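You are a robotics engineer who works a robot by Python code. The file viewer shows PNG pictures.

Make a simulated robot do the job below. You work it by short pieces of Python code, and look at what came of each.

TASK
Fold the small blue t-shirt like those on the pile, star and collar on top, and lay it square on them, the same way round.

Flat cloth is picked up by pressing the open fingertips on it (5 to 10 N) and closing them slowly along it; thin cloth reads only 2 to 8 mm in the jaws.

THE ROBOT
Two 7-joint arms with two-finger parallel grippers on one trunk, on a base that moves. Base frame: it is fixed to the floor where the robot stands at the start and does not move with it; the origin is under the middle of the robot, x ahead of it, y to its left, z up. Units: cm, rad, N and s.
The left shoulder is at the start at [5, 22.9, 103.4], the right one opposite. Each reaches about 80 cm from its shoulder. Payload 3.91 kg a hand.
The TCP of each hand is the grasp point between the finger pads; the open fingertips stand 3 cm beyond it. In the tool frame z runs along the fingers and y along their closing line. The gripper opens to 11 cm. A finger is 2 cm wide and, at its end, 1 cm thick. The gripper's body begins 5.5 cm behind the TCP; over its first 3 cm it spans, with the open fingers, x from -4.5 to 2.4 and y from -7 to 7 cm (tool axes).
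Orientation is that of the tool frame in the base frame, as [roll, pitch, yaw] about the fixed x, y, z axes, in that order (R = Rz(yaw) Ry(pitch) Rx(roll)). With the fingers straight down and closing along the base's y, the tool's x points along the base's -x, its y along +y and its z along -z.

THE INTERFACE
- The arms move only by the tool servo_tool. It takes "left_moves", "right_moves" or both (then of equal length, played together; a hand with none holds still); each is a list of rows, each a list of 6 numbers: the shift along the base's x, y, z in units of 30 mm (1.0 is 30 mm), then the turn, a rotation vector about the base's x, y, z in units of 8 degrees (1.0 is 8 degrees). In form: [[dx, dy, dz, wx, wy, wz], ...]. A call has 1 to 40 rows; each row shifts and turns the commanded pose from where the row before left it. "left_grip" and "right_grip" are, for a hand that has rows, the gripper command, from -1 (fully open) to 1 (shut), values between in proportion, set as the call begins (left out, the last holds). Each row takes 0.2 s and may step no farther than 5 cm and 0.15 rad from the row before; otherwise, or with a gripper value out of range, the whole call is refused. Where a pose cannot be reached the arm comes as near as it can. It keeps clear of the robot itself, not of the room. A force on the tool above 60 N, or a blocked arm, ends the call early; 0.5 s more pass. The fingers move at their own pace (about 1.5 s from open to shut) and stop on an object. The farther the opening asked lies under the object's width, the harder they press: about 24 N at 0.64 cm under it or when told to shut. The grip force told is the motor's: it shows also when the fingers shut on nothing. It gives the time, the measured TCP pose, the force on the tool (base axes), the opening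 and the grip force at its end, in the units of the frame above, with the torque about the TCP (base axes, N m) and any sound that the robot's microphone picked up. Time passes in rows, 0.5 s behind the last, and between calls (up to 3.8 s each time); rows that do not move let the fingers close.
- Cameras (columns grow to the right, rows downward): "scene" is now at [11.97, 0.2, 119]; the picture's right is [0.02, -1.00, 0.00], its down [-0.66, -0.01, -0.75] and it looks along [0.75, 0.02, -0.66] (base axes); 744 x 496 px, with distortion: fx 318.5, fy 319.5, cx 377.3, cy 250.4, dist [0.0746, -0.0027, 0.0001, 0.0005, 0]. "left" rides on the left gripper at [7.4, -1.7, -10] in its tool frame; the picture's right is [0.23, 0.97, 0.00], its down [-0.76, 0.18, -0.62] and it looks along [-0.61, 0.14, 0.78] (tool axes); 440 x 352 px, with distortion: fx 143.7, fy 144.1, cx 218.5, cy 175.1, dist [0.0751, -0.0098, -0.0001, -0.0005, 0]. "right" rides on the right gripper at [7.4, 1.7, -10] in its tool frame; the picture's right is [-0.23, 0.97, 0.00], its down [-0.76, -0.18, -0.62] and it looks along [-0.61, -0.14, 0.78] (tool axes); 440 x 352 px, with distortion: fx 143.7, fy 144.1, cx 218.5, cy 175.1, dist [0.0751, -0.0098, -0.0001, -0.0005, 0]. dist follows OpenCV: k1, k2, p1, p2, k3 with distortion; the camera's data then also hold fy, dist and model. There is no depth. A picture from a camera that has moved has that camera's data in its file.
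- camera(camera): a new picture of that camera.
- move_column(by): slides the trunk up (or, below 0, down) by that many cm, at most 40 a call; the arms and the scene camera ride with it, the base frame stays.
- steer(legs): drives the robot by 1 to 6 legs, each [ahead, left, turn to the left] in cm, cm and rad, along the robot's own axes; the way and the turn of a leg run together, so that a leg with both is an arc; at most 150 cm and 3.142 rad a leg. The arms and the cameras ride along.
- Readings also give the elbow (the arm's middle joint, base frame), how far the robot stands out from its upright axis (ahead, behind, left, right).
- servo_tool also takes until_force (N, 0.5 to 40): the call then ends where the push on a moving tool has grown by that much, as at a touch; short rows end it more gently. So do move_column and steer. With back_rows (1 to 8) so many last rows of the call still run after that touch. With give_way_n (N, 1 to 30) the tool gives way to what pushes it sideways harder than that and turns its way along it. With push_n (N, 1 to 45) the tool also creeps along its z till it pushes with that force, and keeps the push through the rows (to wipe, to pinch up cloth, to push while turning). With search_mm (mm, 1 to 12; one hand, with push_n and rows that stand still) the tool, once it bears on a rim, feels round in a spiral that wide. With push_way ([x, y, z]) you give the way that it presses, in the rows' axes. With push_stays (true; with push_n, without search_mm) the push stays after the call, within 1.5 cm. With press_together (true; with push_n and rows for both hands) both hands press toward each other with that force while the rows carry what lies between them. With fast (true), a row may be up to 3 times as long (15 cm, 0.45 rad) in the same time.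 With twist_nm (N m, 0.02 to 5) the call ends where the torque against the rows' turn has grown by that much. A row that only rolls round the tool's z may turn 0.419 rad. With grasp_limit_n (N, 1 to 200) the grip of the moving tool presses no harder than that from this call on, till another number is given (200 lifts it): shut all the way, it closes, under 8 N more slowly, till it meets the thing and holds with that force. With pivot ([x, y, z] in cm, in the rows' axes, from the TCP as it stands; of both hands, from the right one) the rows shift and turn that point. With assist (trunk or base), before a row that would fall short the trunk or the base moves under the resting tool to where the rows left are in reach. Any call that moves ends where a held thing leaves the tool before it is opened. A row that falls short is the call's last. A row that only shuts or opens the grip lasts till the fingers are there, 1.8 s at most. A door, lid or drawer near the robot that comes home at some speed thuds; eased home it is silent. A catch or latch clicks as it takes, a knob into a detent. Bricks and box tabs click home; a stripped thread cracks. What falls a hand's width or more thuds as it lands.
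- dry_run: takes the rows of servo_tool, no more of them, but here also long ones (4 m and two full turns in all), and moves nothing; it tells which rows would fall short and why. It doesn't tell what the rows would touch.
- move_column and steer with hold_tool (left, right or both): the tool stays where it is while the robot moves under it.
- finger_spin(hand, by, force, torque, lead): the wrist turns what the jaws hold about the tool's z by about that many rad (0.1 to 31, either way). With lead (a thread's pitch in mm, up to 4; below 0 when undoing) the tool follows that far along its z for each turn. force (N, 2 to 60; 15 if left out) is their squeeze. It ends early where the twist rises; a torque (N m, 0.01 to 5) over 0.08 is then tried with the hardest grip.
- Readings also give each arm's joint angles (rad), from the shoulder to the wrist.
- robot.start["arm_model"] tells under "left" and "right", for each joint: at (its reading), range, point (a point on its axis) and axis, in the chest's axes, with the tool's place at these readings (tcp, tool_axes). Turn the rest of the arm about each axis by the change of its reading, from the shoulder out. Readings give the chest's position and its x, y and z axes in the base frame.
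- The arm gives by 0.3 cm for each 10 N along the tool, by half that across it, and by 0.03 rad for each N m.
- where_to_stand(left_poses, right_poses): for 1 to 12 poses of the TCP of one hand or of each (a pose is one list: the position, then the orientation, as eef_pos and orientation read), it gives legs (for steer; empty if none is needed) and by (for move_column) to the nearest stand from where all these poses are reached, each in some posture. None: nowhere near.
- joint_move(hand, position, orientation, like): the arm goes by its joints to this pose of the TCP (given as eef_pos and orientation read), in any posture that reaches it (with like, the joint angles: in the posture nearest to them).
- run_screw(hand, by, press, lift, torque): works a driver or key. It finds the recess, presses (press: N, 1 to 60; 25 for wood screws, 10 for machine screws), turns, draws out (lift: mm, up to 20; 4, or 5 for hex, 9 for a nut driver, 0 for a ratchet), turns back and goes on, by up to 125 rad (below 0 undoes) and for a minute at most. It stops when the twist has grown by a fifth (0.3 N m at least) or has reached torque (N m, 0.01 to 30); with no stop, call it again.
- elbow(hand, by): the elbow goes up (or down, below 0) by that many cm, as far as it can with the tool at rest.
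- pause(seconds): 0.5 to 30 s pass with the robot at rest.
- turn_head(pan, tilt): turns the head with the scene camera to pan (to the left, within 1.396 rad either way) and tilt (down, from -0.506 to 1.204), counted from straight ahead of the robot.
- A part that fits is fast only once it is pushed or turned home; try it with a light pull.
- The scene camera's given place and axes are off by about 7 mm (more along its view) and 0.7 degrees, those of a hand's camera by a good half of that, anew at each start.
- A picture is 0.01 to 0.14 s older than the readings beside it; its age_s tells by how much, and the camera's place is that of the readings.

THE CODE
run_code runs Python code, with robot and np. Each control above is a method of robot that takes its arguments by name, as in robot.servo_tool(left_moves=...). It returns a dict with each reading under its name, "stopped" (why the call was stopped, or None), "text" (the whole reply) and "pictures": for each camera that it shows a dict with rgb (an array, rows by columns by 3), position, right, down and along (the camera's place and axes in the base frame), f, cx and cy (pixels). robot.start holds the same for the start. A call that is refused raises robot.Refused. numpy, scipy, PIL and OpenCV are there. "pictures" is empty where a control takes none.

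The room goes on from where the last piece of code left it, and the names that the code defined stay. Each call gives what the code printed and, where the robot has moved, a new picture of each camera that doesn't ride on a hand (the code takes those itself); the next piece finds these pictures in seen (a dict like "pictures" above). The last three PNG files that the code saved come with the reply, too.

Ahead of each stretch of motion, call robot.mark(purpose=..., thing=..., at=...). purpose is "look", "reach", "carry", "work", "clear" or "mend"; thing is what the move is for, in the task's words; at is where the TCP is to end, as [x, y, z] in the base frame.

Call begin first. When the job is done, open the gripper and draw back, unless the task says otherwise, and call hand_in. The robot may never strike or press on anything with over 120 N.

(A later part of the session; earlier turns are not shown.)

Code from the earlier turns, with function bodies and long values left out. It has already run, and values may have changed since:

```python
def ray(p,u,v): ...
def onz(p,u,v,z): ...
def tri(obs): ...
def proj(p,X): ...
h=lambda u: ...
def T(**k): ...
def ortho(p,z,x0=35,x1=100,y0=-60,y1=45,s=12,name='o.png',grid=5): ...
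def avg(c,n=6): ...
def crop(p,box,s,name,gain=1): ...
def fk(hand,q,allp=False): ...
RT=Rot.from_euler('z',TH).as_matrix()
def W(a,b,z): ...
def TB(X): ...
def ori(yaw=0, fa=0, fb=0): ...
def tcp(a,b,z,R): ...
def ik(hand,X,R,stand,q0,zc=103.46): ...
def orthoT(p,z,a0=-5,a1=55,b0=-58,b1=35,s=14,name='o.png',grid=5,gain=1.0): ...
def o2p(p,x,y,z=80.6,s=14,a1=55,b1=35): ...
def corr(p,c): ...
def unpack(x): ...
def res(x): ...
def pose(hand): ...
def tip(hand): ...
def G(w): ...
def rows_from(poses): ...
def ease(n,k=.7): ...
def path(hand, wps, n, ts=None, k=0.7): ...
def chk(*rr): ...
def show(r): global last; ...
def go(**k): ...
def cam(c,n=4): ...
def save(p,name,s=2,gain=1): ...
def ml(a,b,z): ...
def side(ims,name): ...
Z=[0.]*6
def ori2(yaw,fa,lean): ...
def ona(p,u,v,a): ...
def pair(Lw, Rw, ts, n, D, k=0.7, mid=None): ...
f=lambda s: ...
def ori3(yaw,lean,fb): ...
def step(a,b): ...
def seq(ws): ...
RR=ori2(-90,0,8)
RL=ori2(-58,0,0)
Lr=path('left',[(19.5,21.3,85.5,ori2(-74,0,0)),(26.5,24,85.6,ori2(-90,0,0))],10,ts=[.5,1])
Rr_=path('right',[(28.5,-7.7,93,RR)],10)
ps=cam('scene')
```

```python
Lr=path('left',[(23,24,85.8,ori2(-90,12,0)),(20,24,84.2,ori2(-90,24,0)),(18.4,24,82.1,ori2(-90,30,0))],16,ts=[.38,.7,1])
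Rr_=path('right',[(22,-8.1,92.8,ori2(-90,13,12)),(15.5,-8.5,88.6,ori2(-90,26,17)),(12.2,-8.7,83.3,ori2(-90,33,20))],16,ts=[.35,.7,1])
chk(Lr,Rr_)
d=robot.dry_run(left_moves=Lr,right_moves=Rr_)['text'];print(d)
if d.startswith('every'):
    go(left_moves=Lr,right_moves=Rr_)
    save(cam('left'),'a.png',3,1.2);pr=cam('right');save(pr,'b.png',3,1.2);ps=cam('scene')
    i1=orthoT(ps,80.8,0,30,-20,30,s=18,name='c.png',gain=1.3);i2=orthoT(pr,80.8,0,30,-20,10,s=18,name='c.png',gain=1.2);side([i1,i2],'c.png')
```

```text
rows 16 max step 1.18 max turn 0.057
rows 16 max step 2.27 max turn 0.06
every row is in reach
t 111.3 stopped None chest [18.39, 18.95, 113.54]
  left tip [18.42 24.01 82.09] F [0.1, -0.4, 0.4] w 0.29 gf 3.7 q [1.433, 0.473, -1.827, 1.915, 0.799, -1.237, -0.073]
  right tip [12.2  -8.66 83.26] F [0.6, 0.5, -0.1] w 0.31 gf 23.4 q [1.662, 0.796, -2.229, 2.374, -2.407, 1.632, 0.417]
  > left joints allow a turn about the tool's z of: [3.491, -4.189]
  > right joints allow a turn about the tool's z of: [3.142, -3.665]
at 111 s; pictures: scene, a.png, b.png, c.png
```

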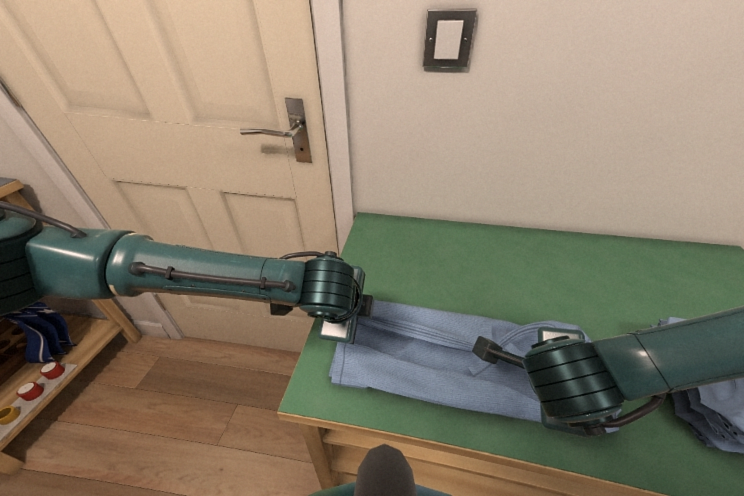

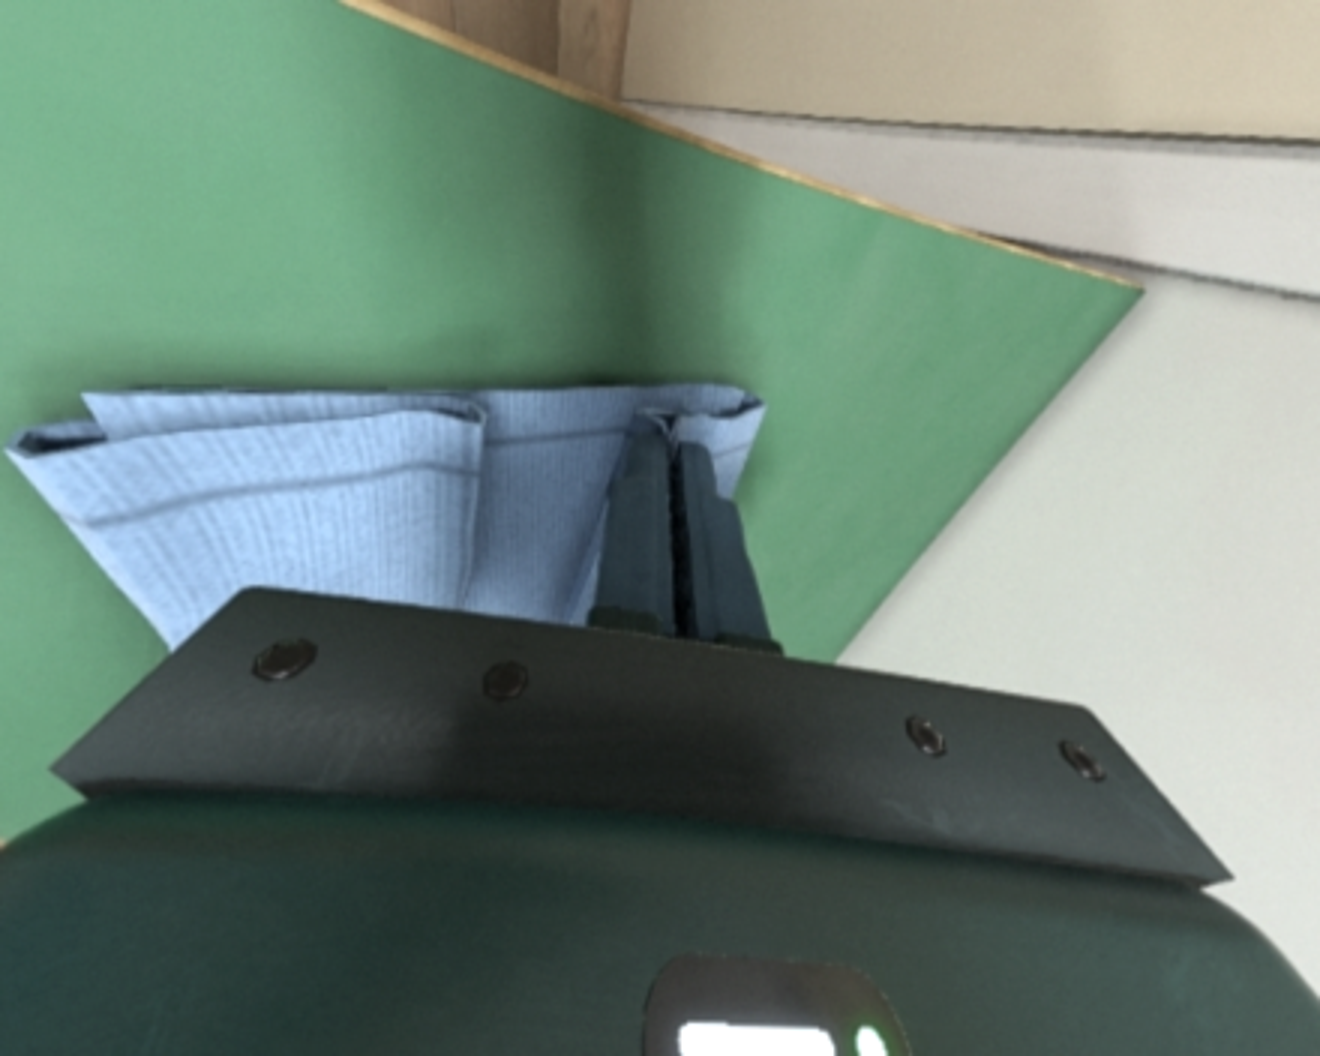

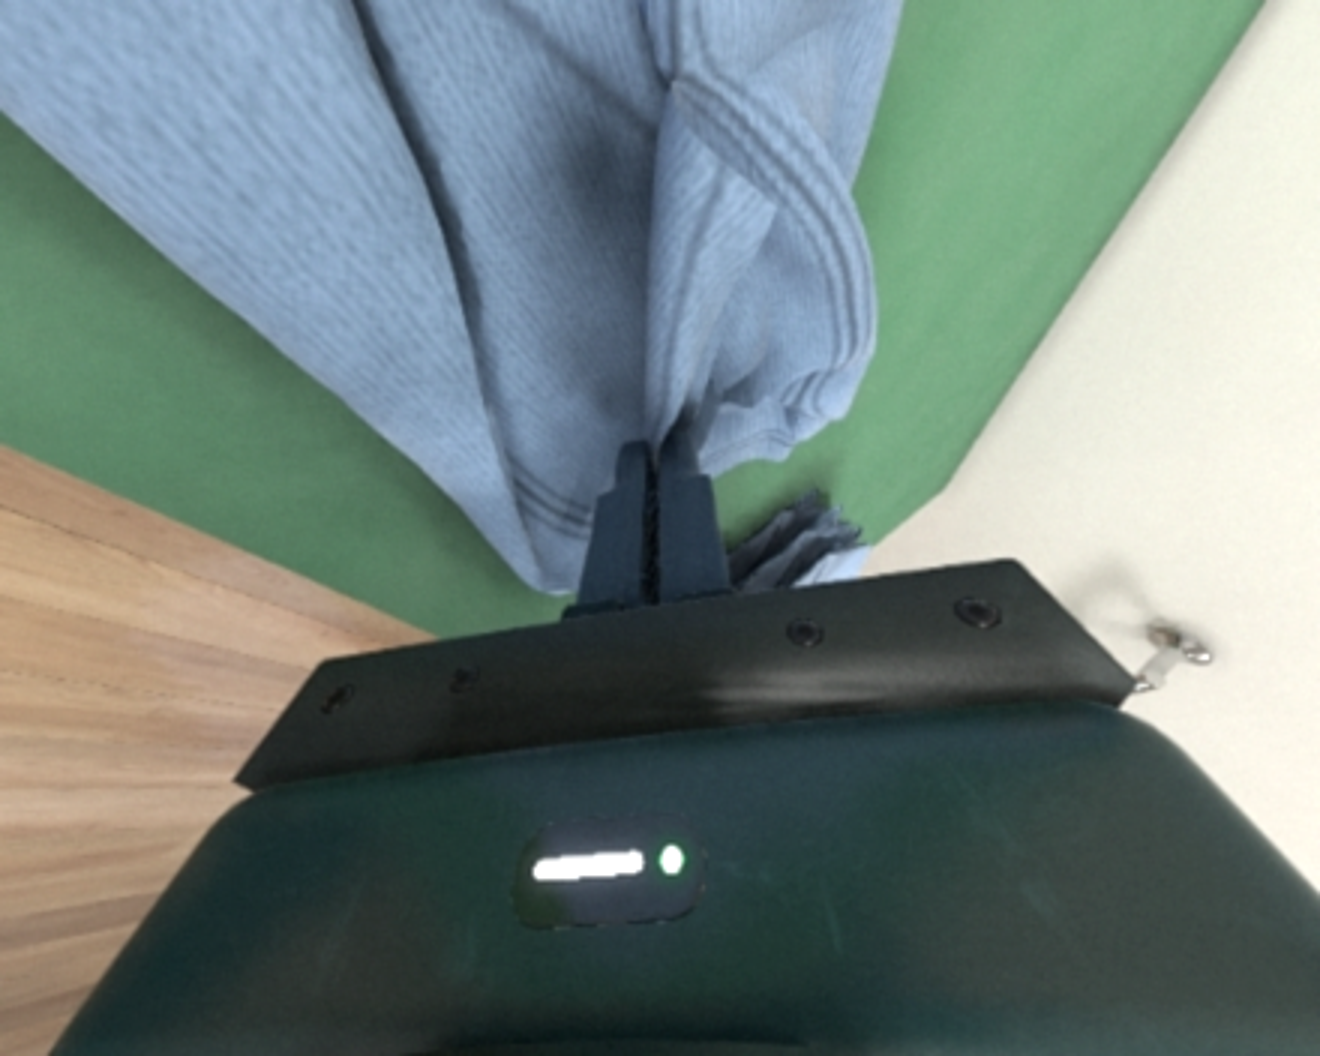

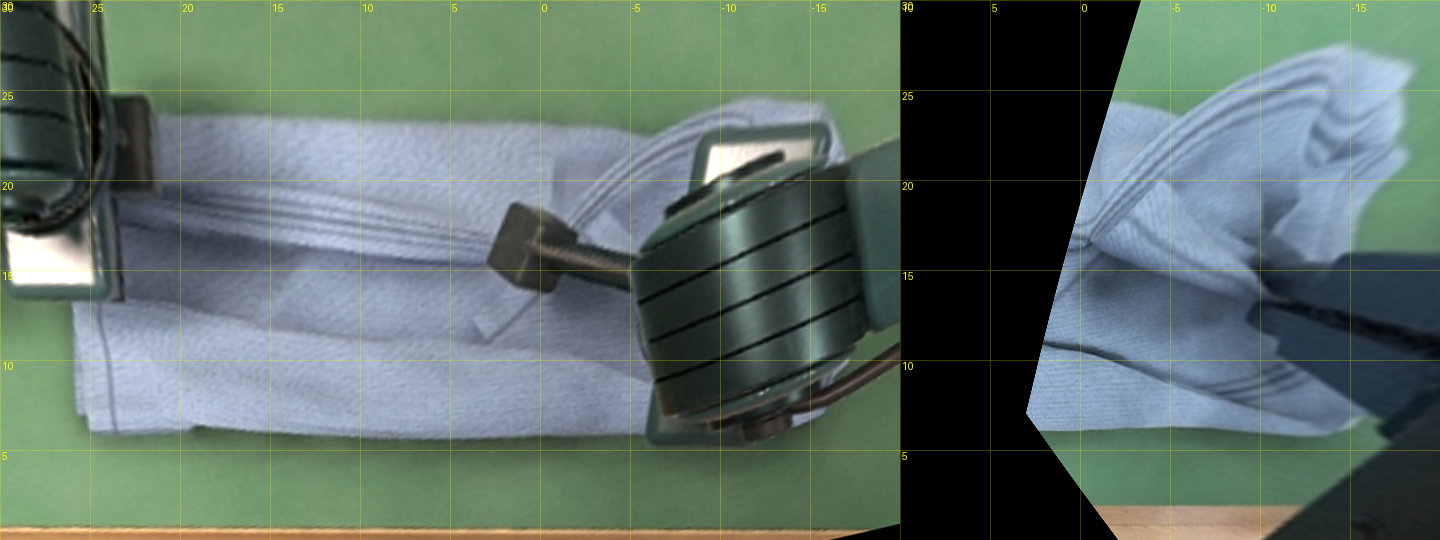

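```python
Lr=path('left',[(17.9,24,81.7,ori2(-90,30,0))],5)
Rr_=path('right',[(9.8,-8.5,82.8,ori2(-90,31,21))],5)
d=robot.dry_run(left_moves=Lr,right_moves=Rr_)['text'];print(d)
if d.startswith('every'):
    go(left_moves=Lr,right_moves=Rr_)
    pr=cam('right');save(pr,'b.png',3,1.2);ps=cam('scene')
    i1=orthoT(ps,80.8,0,30,-20,30,s=18,name='c.png',gain=1.3);i2=orthoT(pr,80.8,0,30,-20,10,s=18,name='c.png',gain=1.2);side([i1,i2],'c.png')
```

```text
every row is in reach
t 112.8 stopped None chest [18.39, 18.95, 113.54]
  left tip [17.93 23.97 81.71] F [0.0, -0.4, 0.4] w 0.29 gf 3.5 q [1.424, 0.476, -1.833, 1.929, 0.784, -1.243, -0.059]
  right tip [ 9.79 -8.48 82.82] F [0.6, 0.6, -0.3] w 0.31 gf 23.6 q [1.625, 0.771, -2.225, 2.417, -2.395, 1.684, 0.473]
  > left joints allow a turn about the tool's z of: [3.491, -4.189]
  > right joints allow a turn about the tool's z of: [2.967, -3.665]
at 113 s; pictures: scene, b.png, c.png
```

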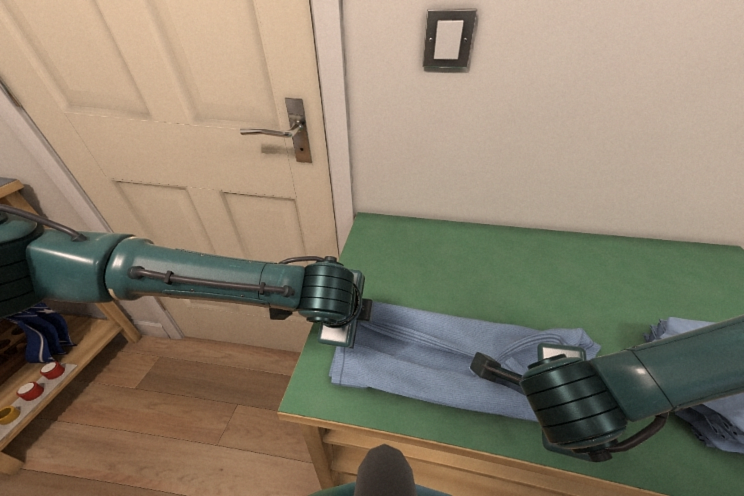

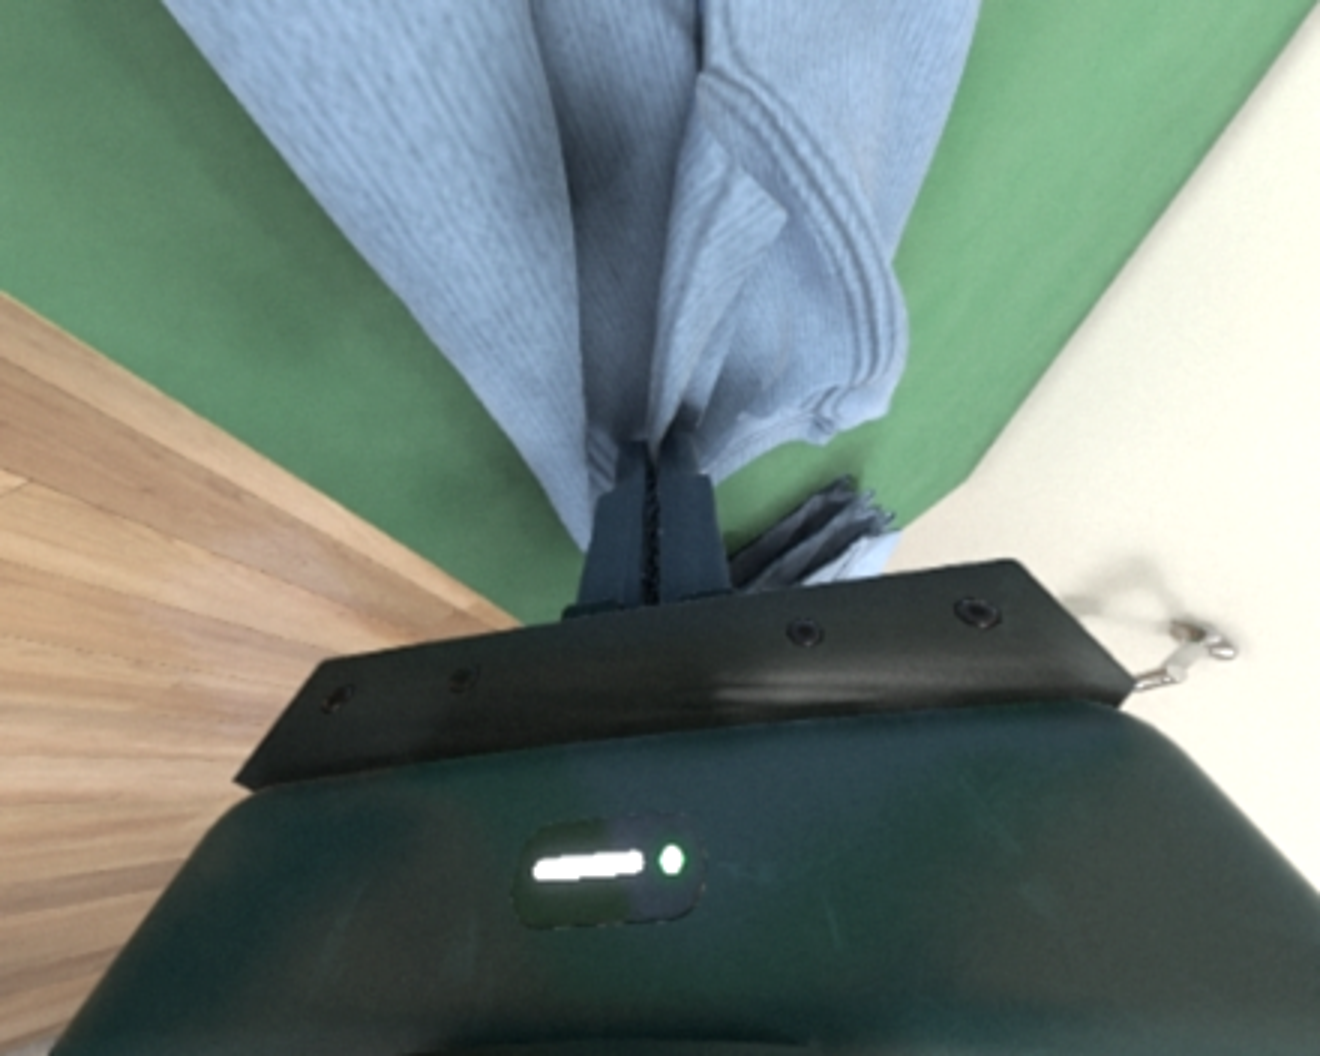

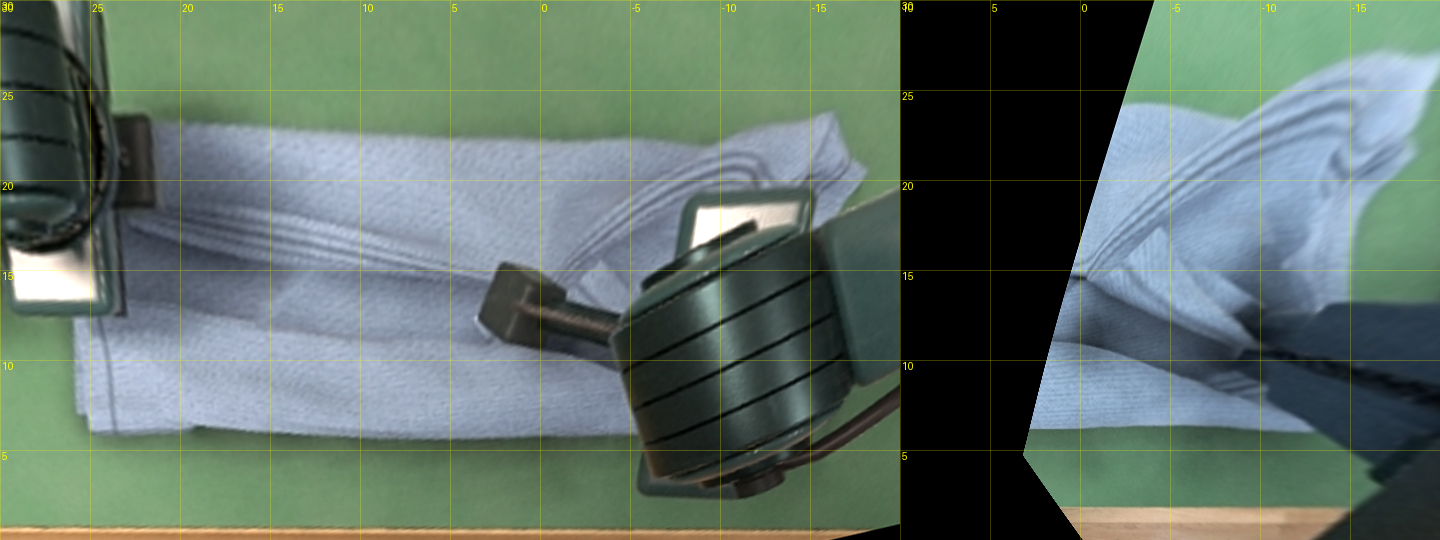

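```python
go(right_moves=path('right',[(9.8,-7.2,82.5,ori2(-90,31,20))],3))
Lr=[Z]*2+path('left',[(15.8,24,85,ori2(-90,28,0)),(10,25.5,91,ori2(-45,25,0))],14,ts=[.3,1],k=.5)
Rr_=[Z]*2+path('right',[(8.6,-7,86,ori2(-90,27,19)),(18,2,95,ori2(-35,8,10))],14,ts=[.27,1],k=.5)
chk(Lr,Rr_)
d=robot.dry_run(left_moves=Lr,right_moves=Rr_)['text'];print(d)
if d.startswith('every'):
    robot.mark(purpose='reach',thing='small blue t-shirt, hem corners',at=ml(7.3,24.6,83.3))
    go(left_moves=Lr,right_moves=Rr_,left_grip=G(4.5),right_grip=G(4.5),grasp_limit_n=200)
    ps=cam('scene',8);orthoT(ps,80.8,-3,35,-30,35,s=20,name='c.png',gain=1.3)
    pl=cam('left');pr=cam('right');orthoT(pl,80.8,0,30,0,32,s=25,name='a.png',grid=2);save(pr,'b.png',2.5)
```

```text
t 113.7 stopped None chest [18.4, 18.96, 113.54]
  left tip [17.94 23.98 81.71] F [0.1, -0.3, 0.3] w 0.29 gf 3.4 q [1.424, 0.476, -1.833, 1.927, 0.784, -1.243, -0.059]
  right tip [ 9.8  -7.23 82.5 ] F [0.3, 0.2, -0.2] w 0.31 gf 23.9 q [1.604, 0.728, -2.203, 2.4, -2.381, 1.689, 0.49]
  > right joints allow a turn about the tool's z of: [2.967, -3.665]
rows 16 max step 1.12 max turn 0.103
rows 16 max step 2.13 max turn 0.131
every row is in reach
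t 118.1 stopped None chest [18.39, 18.94, 113.55]
  left tip [10.01 25.52 90.96] F [0.3, -0.3, 0.1] w 4.44 gf 0.1 q [1.456, 0.62, -1.557, 2.264, 1.028, -1.555, 0.712]
  right tip [18.01  1.98 95.02] F [0.1, 0.2, -0.2] w 4.46 gf 0.1 q [1.963, 0.684, -1.941, 2.037, -1.641, 1.4, -1.047]
  > left joints allow a turn about the tool's z of: [4.189, -2.618]
  > right joints allow a turn about the tool's z of: [4.014, -1.92]
at 118 s; pictures: scene, c.png, a.png, b.png
```

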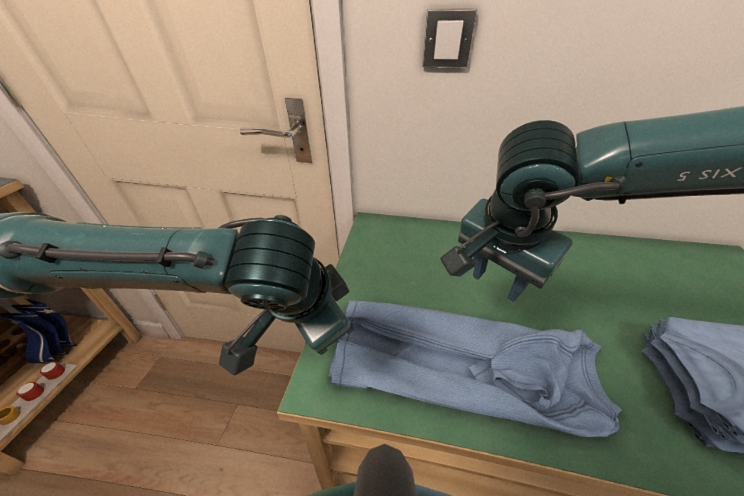

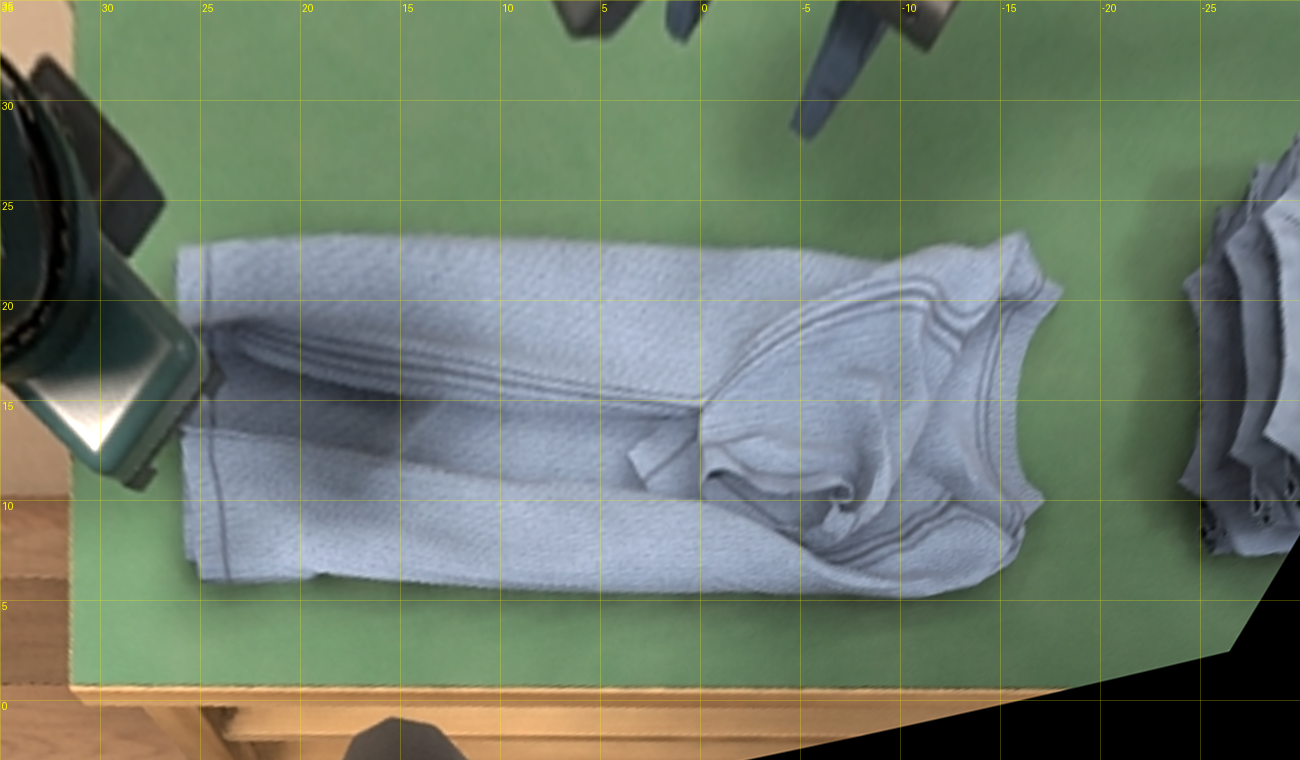

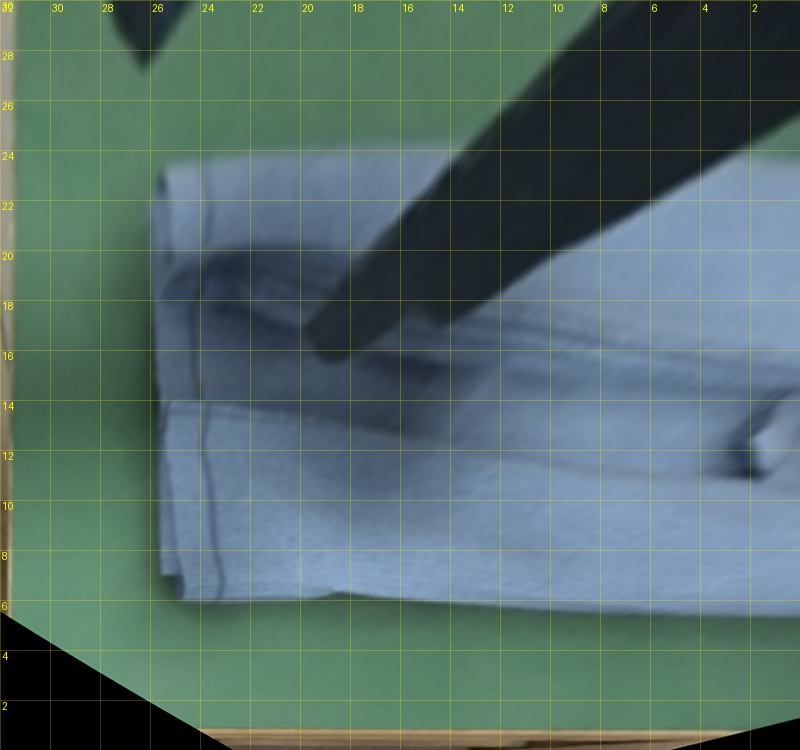

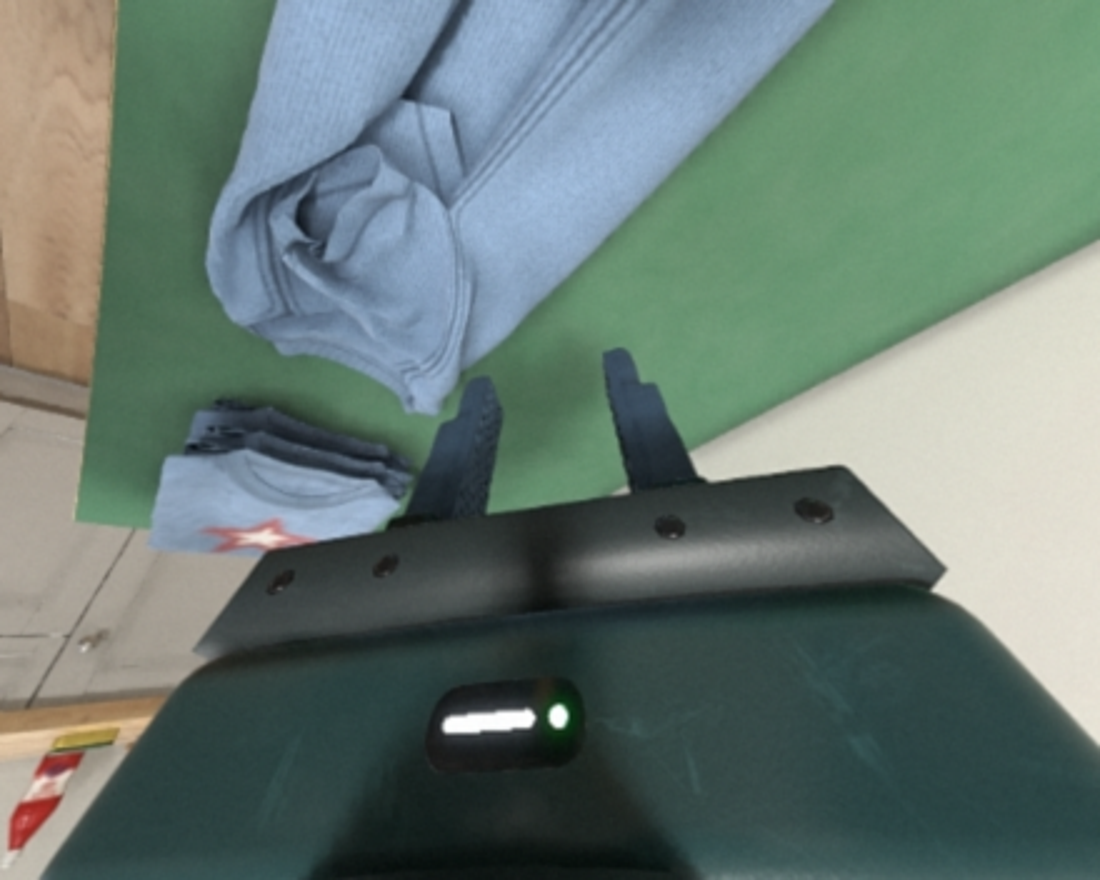

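```python
RL=ori3(0,28,-8);RR=ori3(0,3,-8)
Lr=path('left',[(7.4,24.6,86,ori3(-8,28,-6)),(7.6,24.1,83,RL)],16,ts=[.62,1])
Rr_=path('right',[(22.5,20,89,ori3(-6,3,-6)),(21.4,24.4,83.3,RR)],16,ts=[.7,1])
chk(Lr,Rr_)
d=robot.dry_run(left_moves=Lr+[[0,0,-.9,0,0,0]],right_moves=Rr_+[[0,0,-.9,0,0,0]])['text'];print(d)
if d.startswith('every'):
    go(left_moves=Lr,right_moves=Rr_,left_grip=G(4.0),right_grip=G(4.0))
    pl=cam('left');pr=cam('right');save(pl,'a.png',2.5,1.2);save(pr,'b.png',2.5,1.2)
    i1=orthoT(pl,80.6,2,26,14,32,s=30,name='c.png',grid=2,gain=1.4);i2=orthoT(pr,80.6,2,26,14,32,s=30,name='c.png',grid=2,gain=1.4);side([i1,i2],'c.png')
```

```text
rows 16 max step 0.77 max turn 0.098
rows 16 max step 2.36 max turn 0.071
every row is in reach
t 121.7 stopped None chest [18.36, 18.96, 113.42]
  left tip [ 7.57 24.11 83.05] F [0.2, -0.2, 0.4] w 4.03 gf 0.1 q [1.087, 0.688, -1.543, 2.32, 0.628, -1.442, 1.52]
  right tip [21.47 24.46 83.27] F [0.0, 0.1, 0.2] w 3.96 gf 0.1 q [1.557, -0.148, -1.885, 0.949, -1.489, 1.424, -1.897]
  > left joints allow a turn about the tool's z of: [5.411, -2.618]
  > right joints allow a turn about the tool's z of: [4.887, -1.047]
at 122 s; pictures: scene, a.png, b.png, c.png
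```

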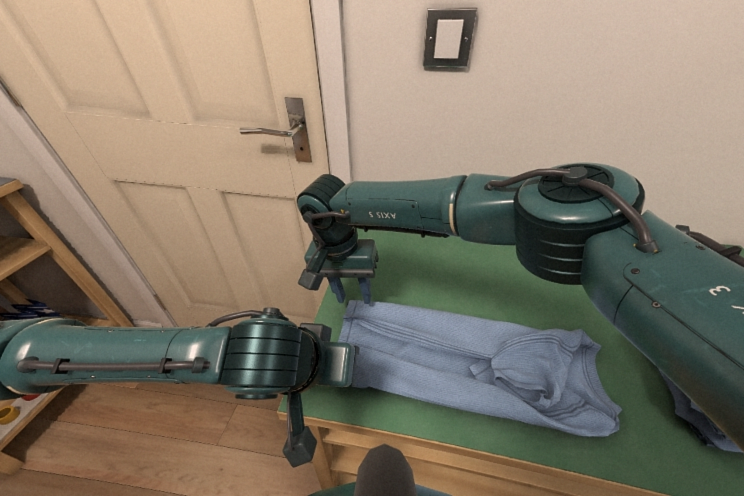

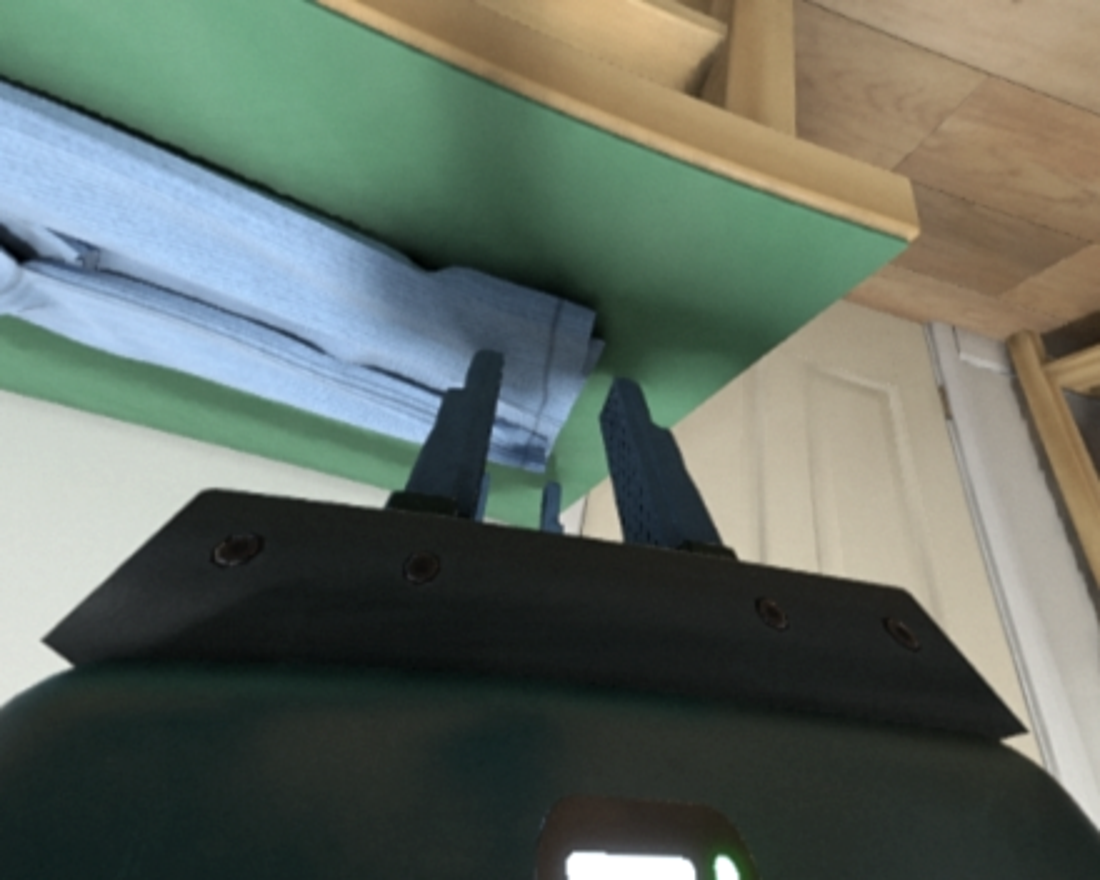

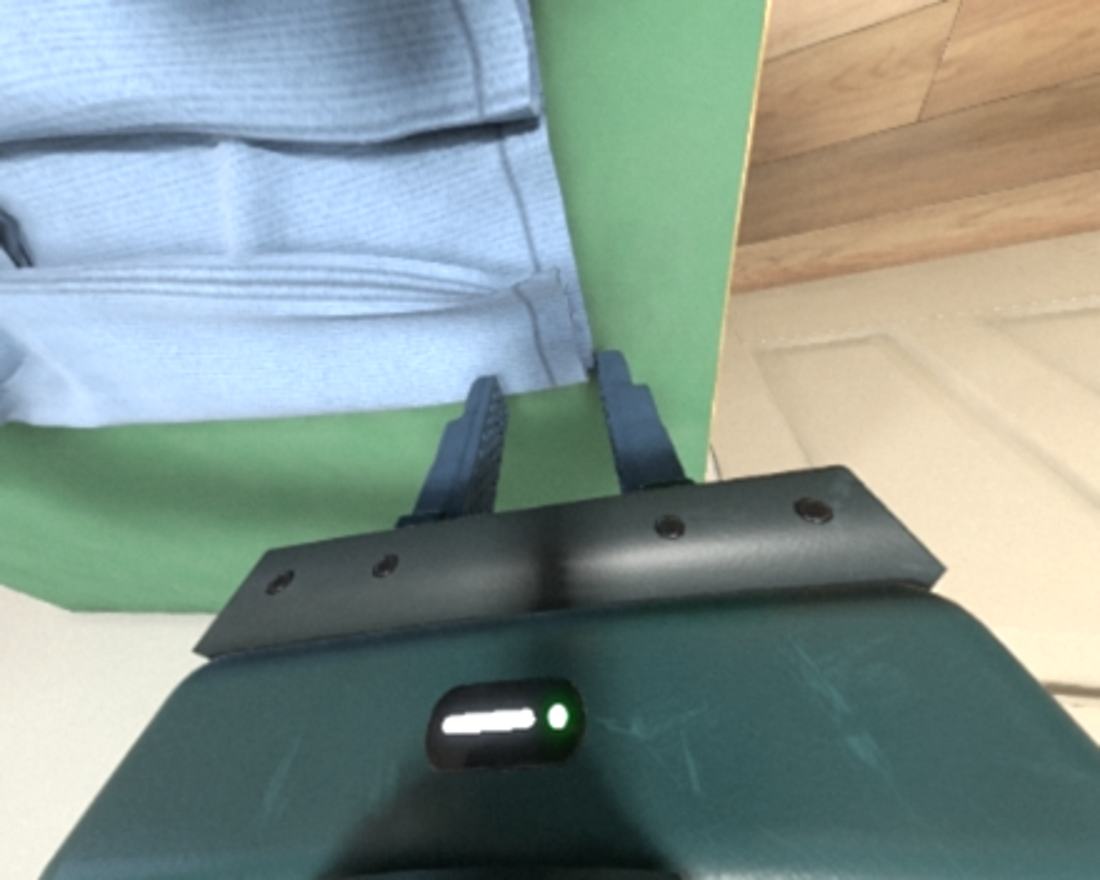

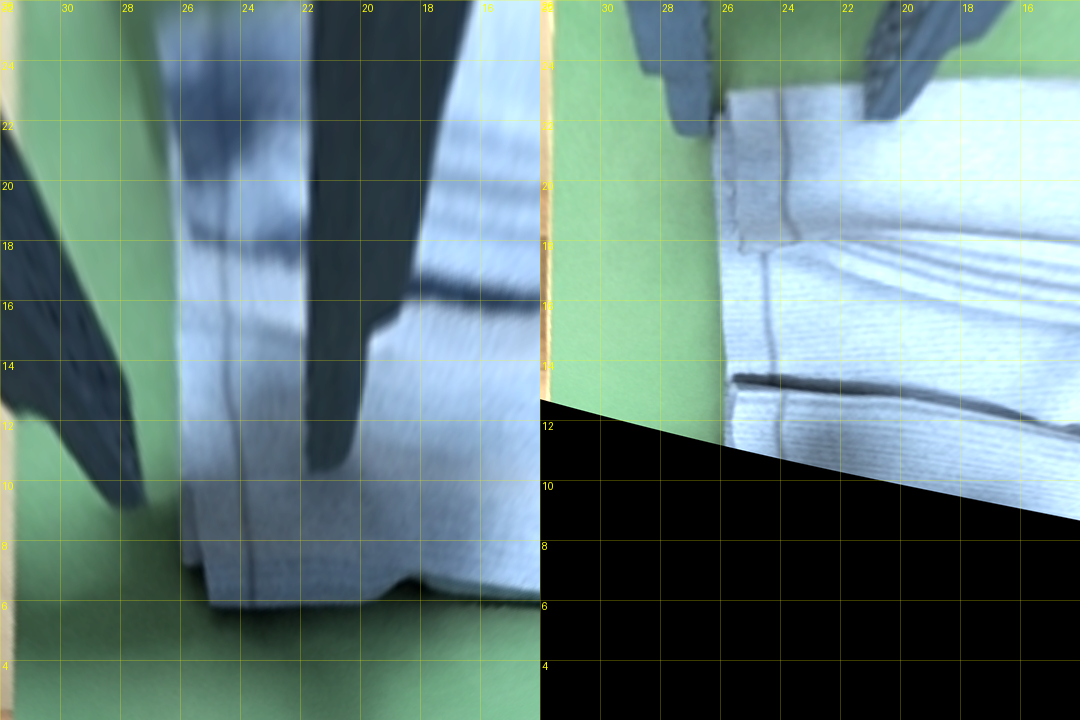

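```python
Lr=path('left',[(7.9,24.2,81.9,RL)],3)+[Z]*7
Rr_=path('right',[(21.4,24.6,81.9,RR)],3)+[Z]*7
r=go(left_moves=Lr,right_moves=Rr_,push_n=7,push_way=[0,0,-1]);print(r['left_torque'],r['right_torque'])
crop(cam('left'),(130,90,310,230),6,'a.png',1.6);crop(cam('right'),(130,90,310,230),6,'b.png',1.1)
```

```text
t 123.9 stopped None chest [18.28, 18.92, 113.42]
  left tip [ 7.95 24.21 80.78] F [-0.7, 0.3, 6.7] w 4.03 gf 0.0 q [1.042, 0.689, -1.566, 2.269, 0.572, -1.386, 1.504]
  right tip [21.33 24.59 80.72] F [-0.7, -1.6, 6.7] w 3.91 gf 0.0 q [1.51, -0.169, -1.911, 0.916, -1.517, 1.386, -1.902]
  > left joints allow a turn about the tool's z of: [5.411, -2.618]
  > right joints allow a turn about the tool's z of: [4.887, -1.047]
[0.2, 0.0, 0.05] [0.1, 0.08, 0.01]
at 124 s; pictures: scene, a.png, b.png
```

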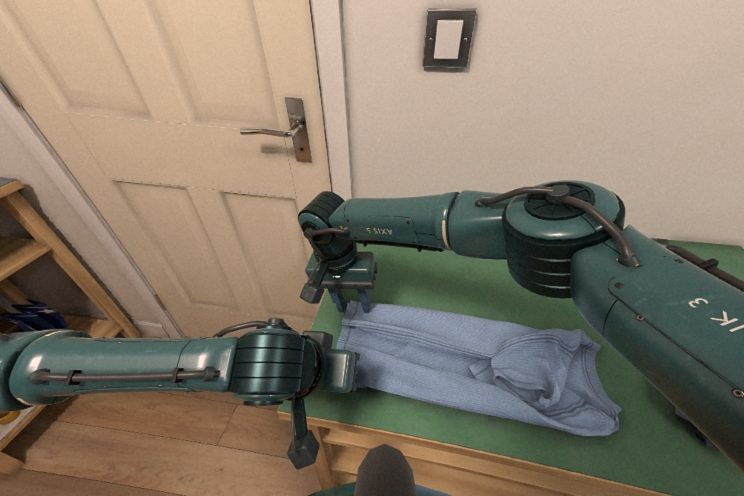

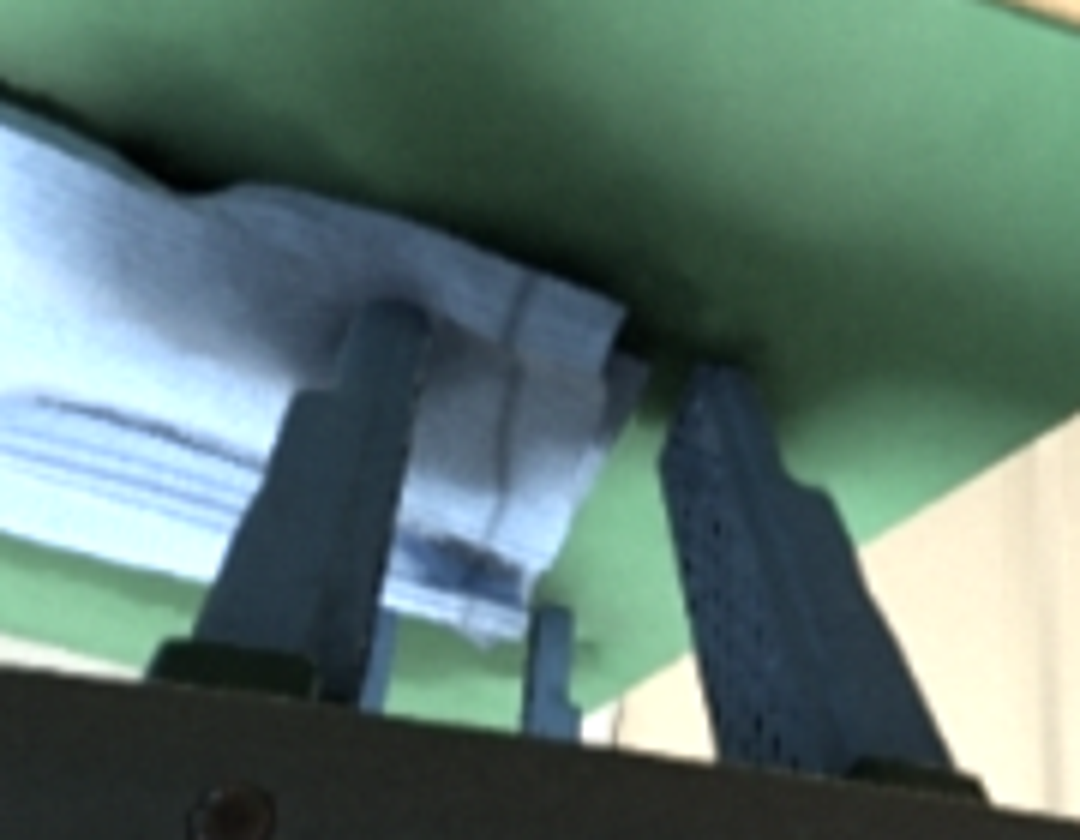

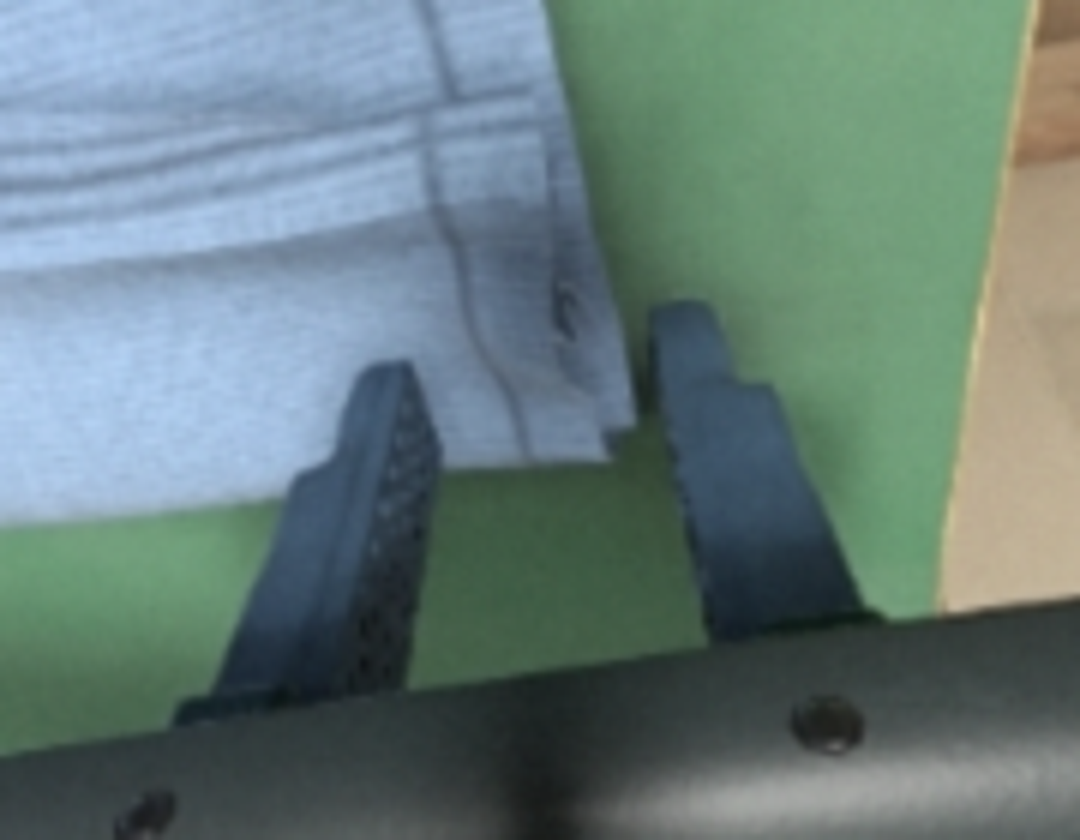

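```python
sh=[float(v) for v in RT@np.array([0,-.3,0])/3]+[0,0,0]
r=go(left_moves=[sh]*5+[Z]*4,right_moves=[sh]*5+[Z]*4,left_grip=1,right_grip=1,push_n=7,push_way=[0,0,-1],grasp_limit_n=24)
crop(cam('left'),(130,90,310,230),6,'a.png',1.6);crop(cam('right'),(130,90,310,230),6,'b.png',1.1)
```

```text
t 126.0 stopped None chest [18.32, 19.01, 113.42]
  left tip [ 7.97 22.87 80.65] F [0.9, 4.9, 8.0] w 0.29 gf 24.2 q [1.033, 0.637, -1.567, 2.253, 0.555, -1.421, 1.529]
  right tip [21.19 23.39 80.68] F [1.0, 4.0, 5.6] w 0.41 gf 24.0 q [1.522, -0.112, -1.913, 1.002, -1.524, 1.37, -1.874]
  > left joints allow a turn about the tool's z of: [5.411, -2.443]
  > right joints allow a turn about the tool's z of: [4.887, -1.047]
at 126 s; pictures: scene, a.png, b.png
```

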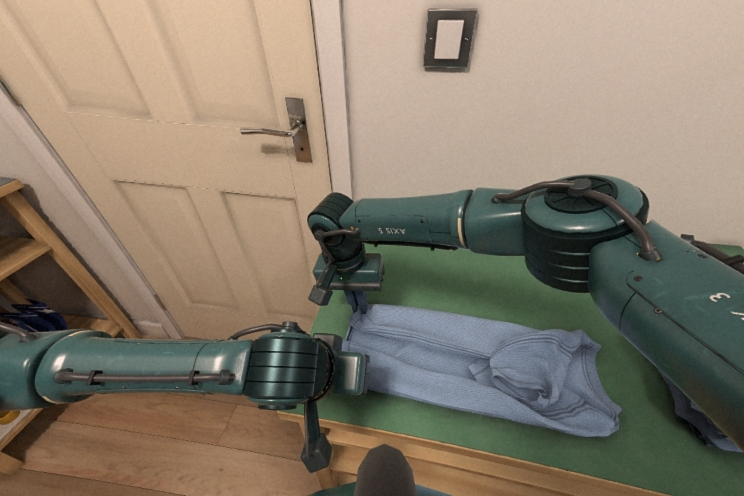

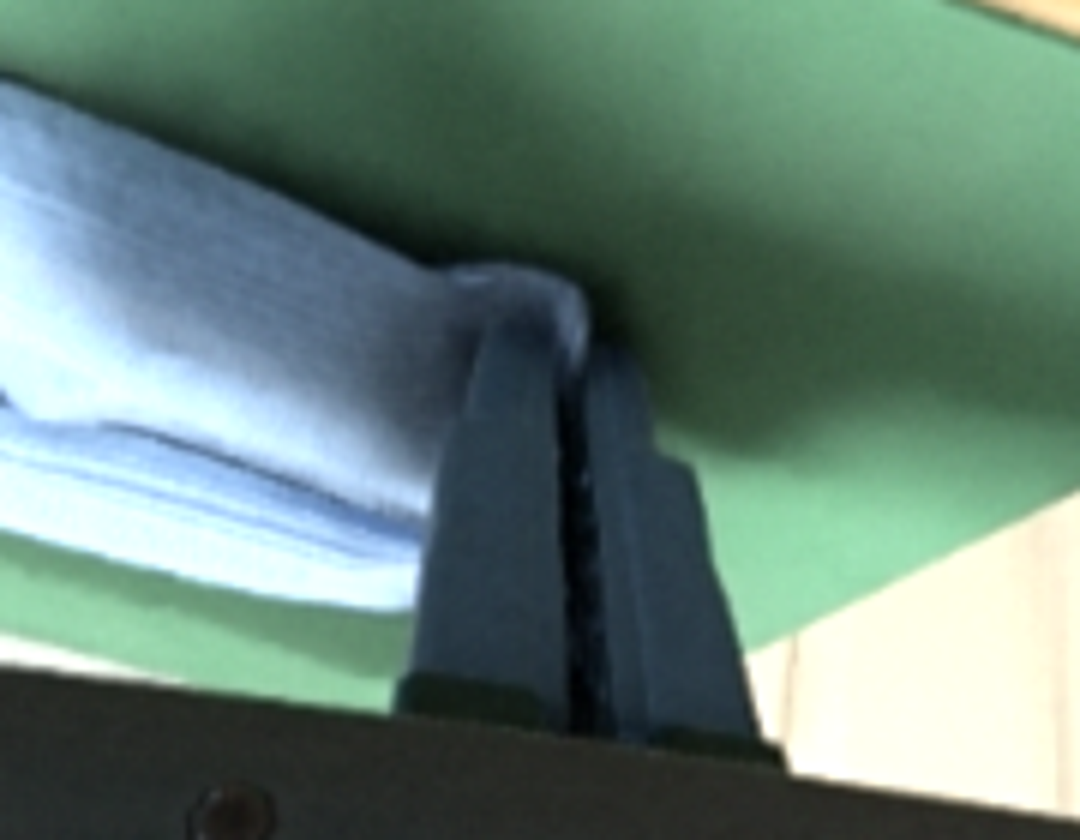

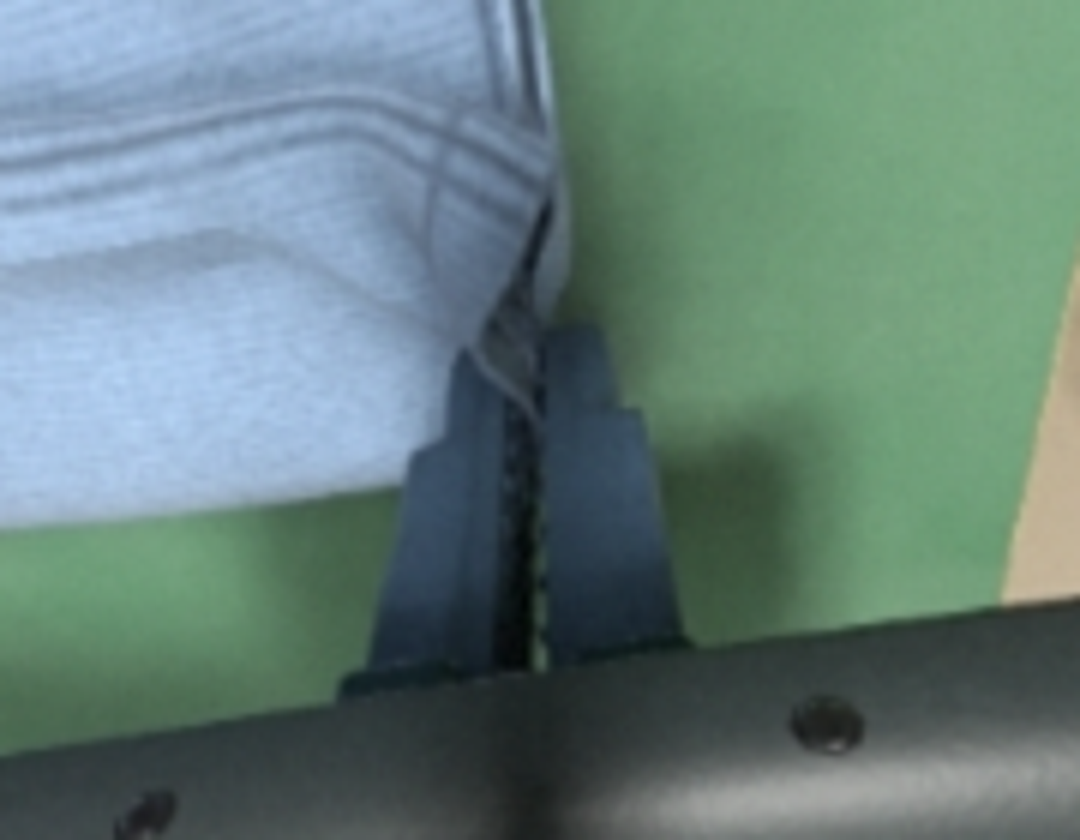

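```python
Lr=path('left',[(7.9,21,86,ori3(0,28,-4)),(7.8,14.5,93.5,ori3(0,28,8))],11,ts=[.38,1])
Rr_=path('right',[(21.3,21.4,86,ori3(0,3,-4)),(21.3,14.9,93.5,ori3(0,3,8))],11,ts=[.38,1])
chk(Lr,Rr_)
d=robot.dry_run(left_moves=Lr,right_moves=Rr_)['text'];print(d)
if d.startswith('every'):
    robot.mark(purpose='work',thing='small blue t-shirt, fold the hem up to the collar',at=ml(8,-12,85))
    go(left_moves=Lr,right_moves=Rr_)
    save(cam('left'),'a.png',2.5,1.2);save(cam('right'),'b.png',2.5,1.1);save(cam('scene'),'c.png',2,1.3)
```

```text
rows 11 max step 2.01 max turn 0.043
rows 11 max step 2.02 max turn 0.043
every row is in reach
t 128.7 stopped None chest [18.4, 18.96, 113.33]
  left tip [ 7.75 14.29 93.24] F [0.6, -0.3, 0.2] w 0.26 gf 23.9 q [1.525, 0.112, -1.564, 2.089, 1.087, -1.826, 1.73]
  right tip [21.37 14.6  93.16] F [-0.4, -0.1, 0.0] w 0.41 gf 24.2 q [1.737, 0.408, -1.744, 1.56, -1.431, 1.33, -1.859]
  > left joints allow a turn about the tool's z of: [4.887, -1.396]
  > right joints allow a turn about the tool's z of: [5.236, -1.047]
at 129 s; pictures: scene, a.png, b.png, c.png
```

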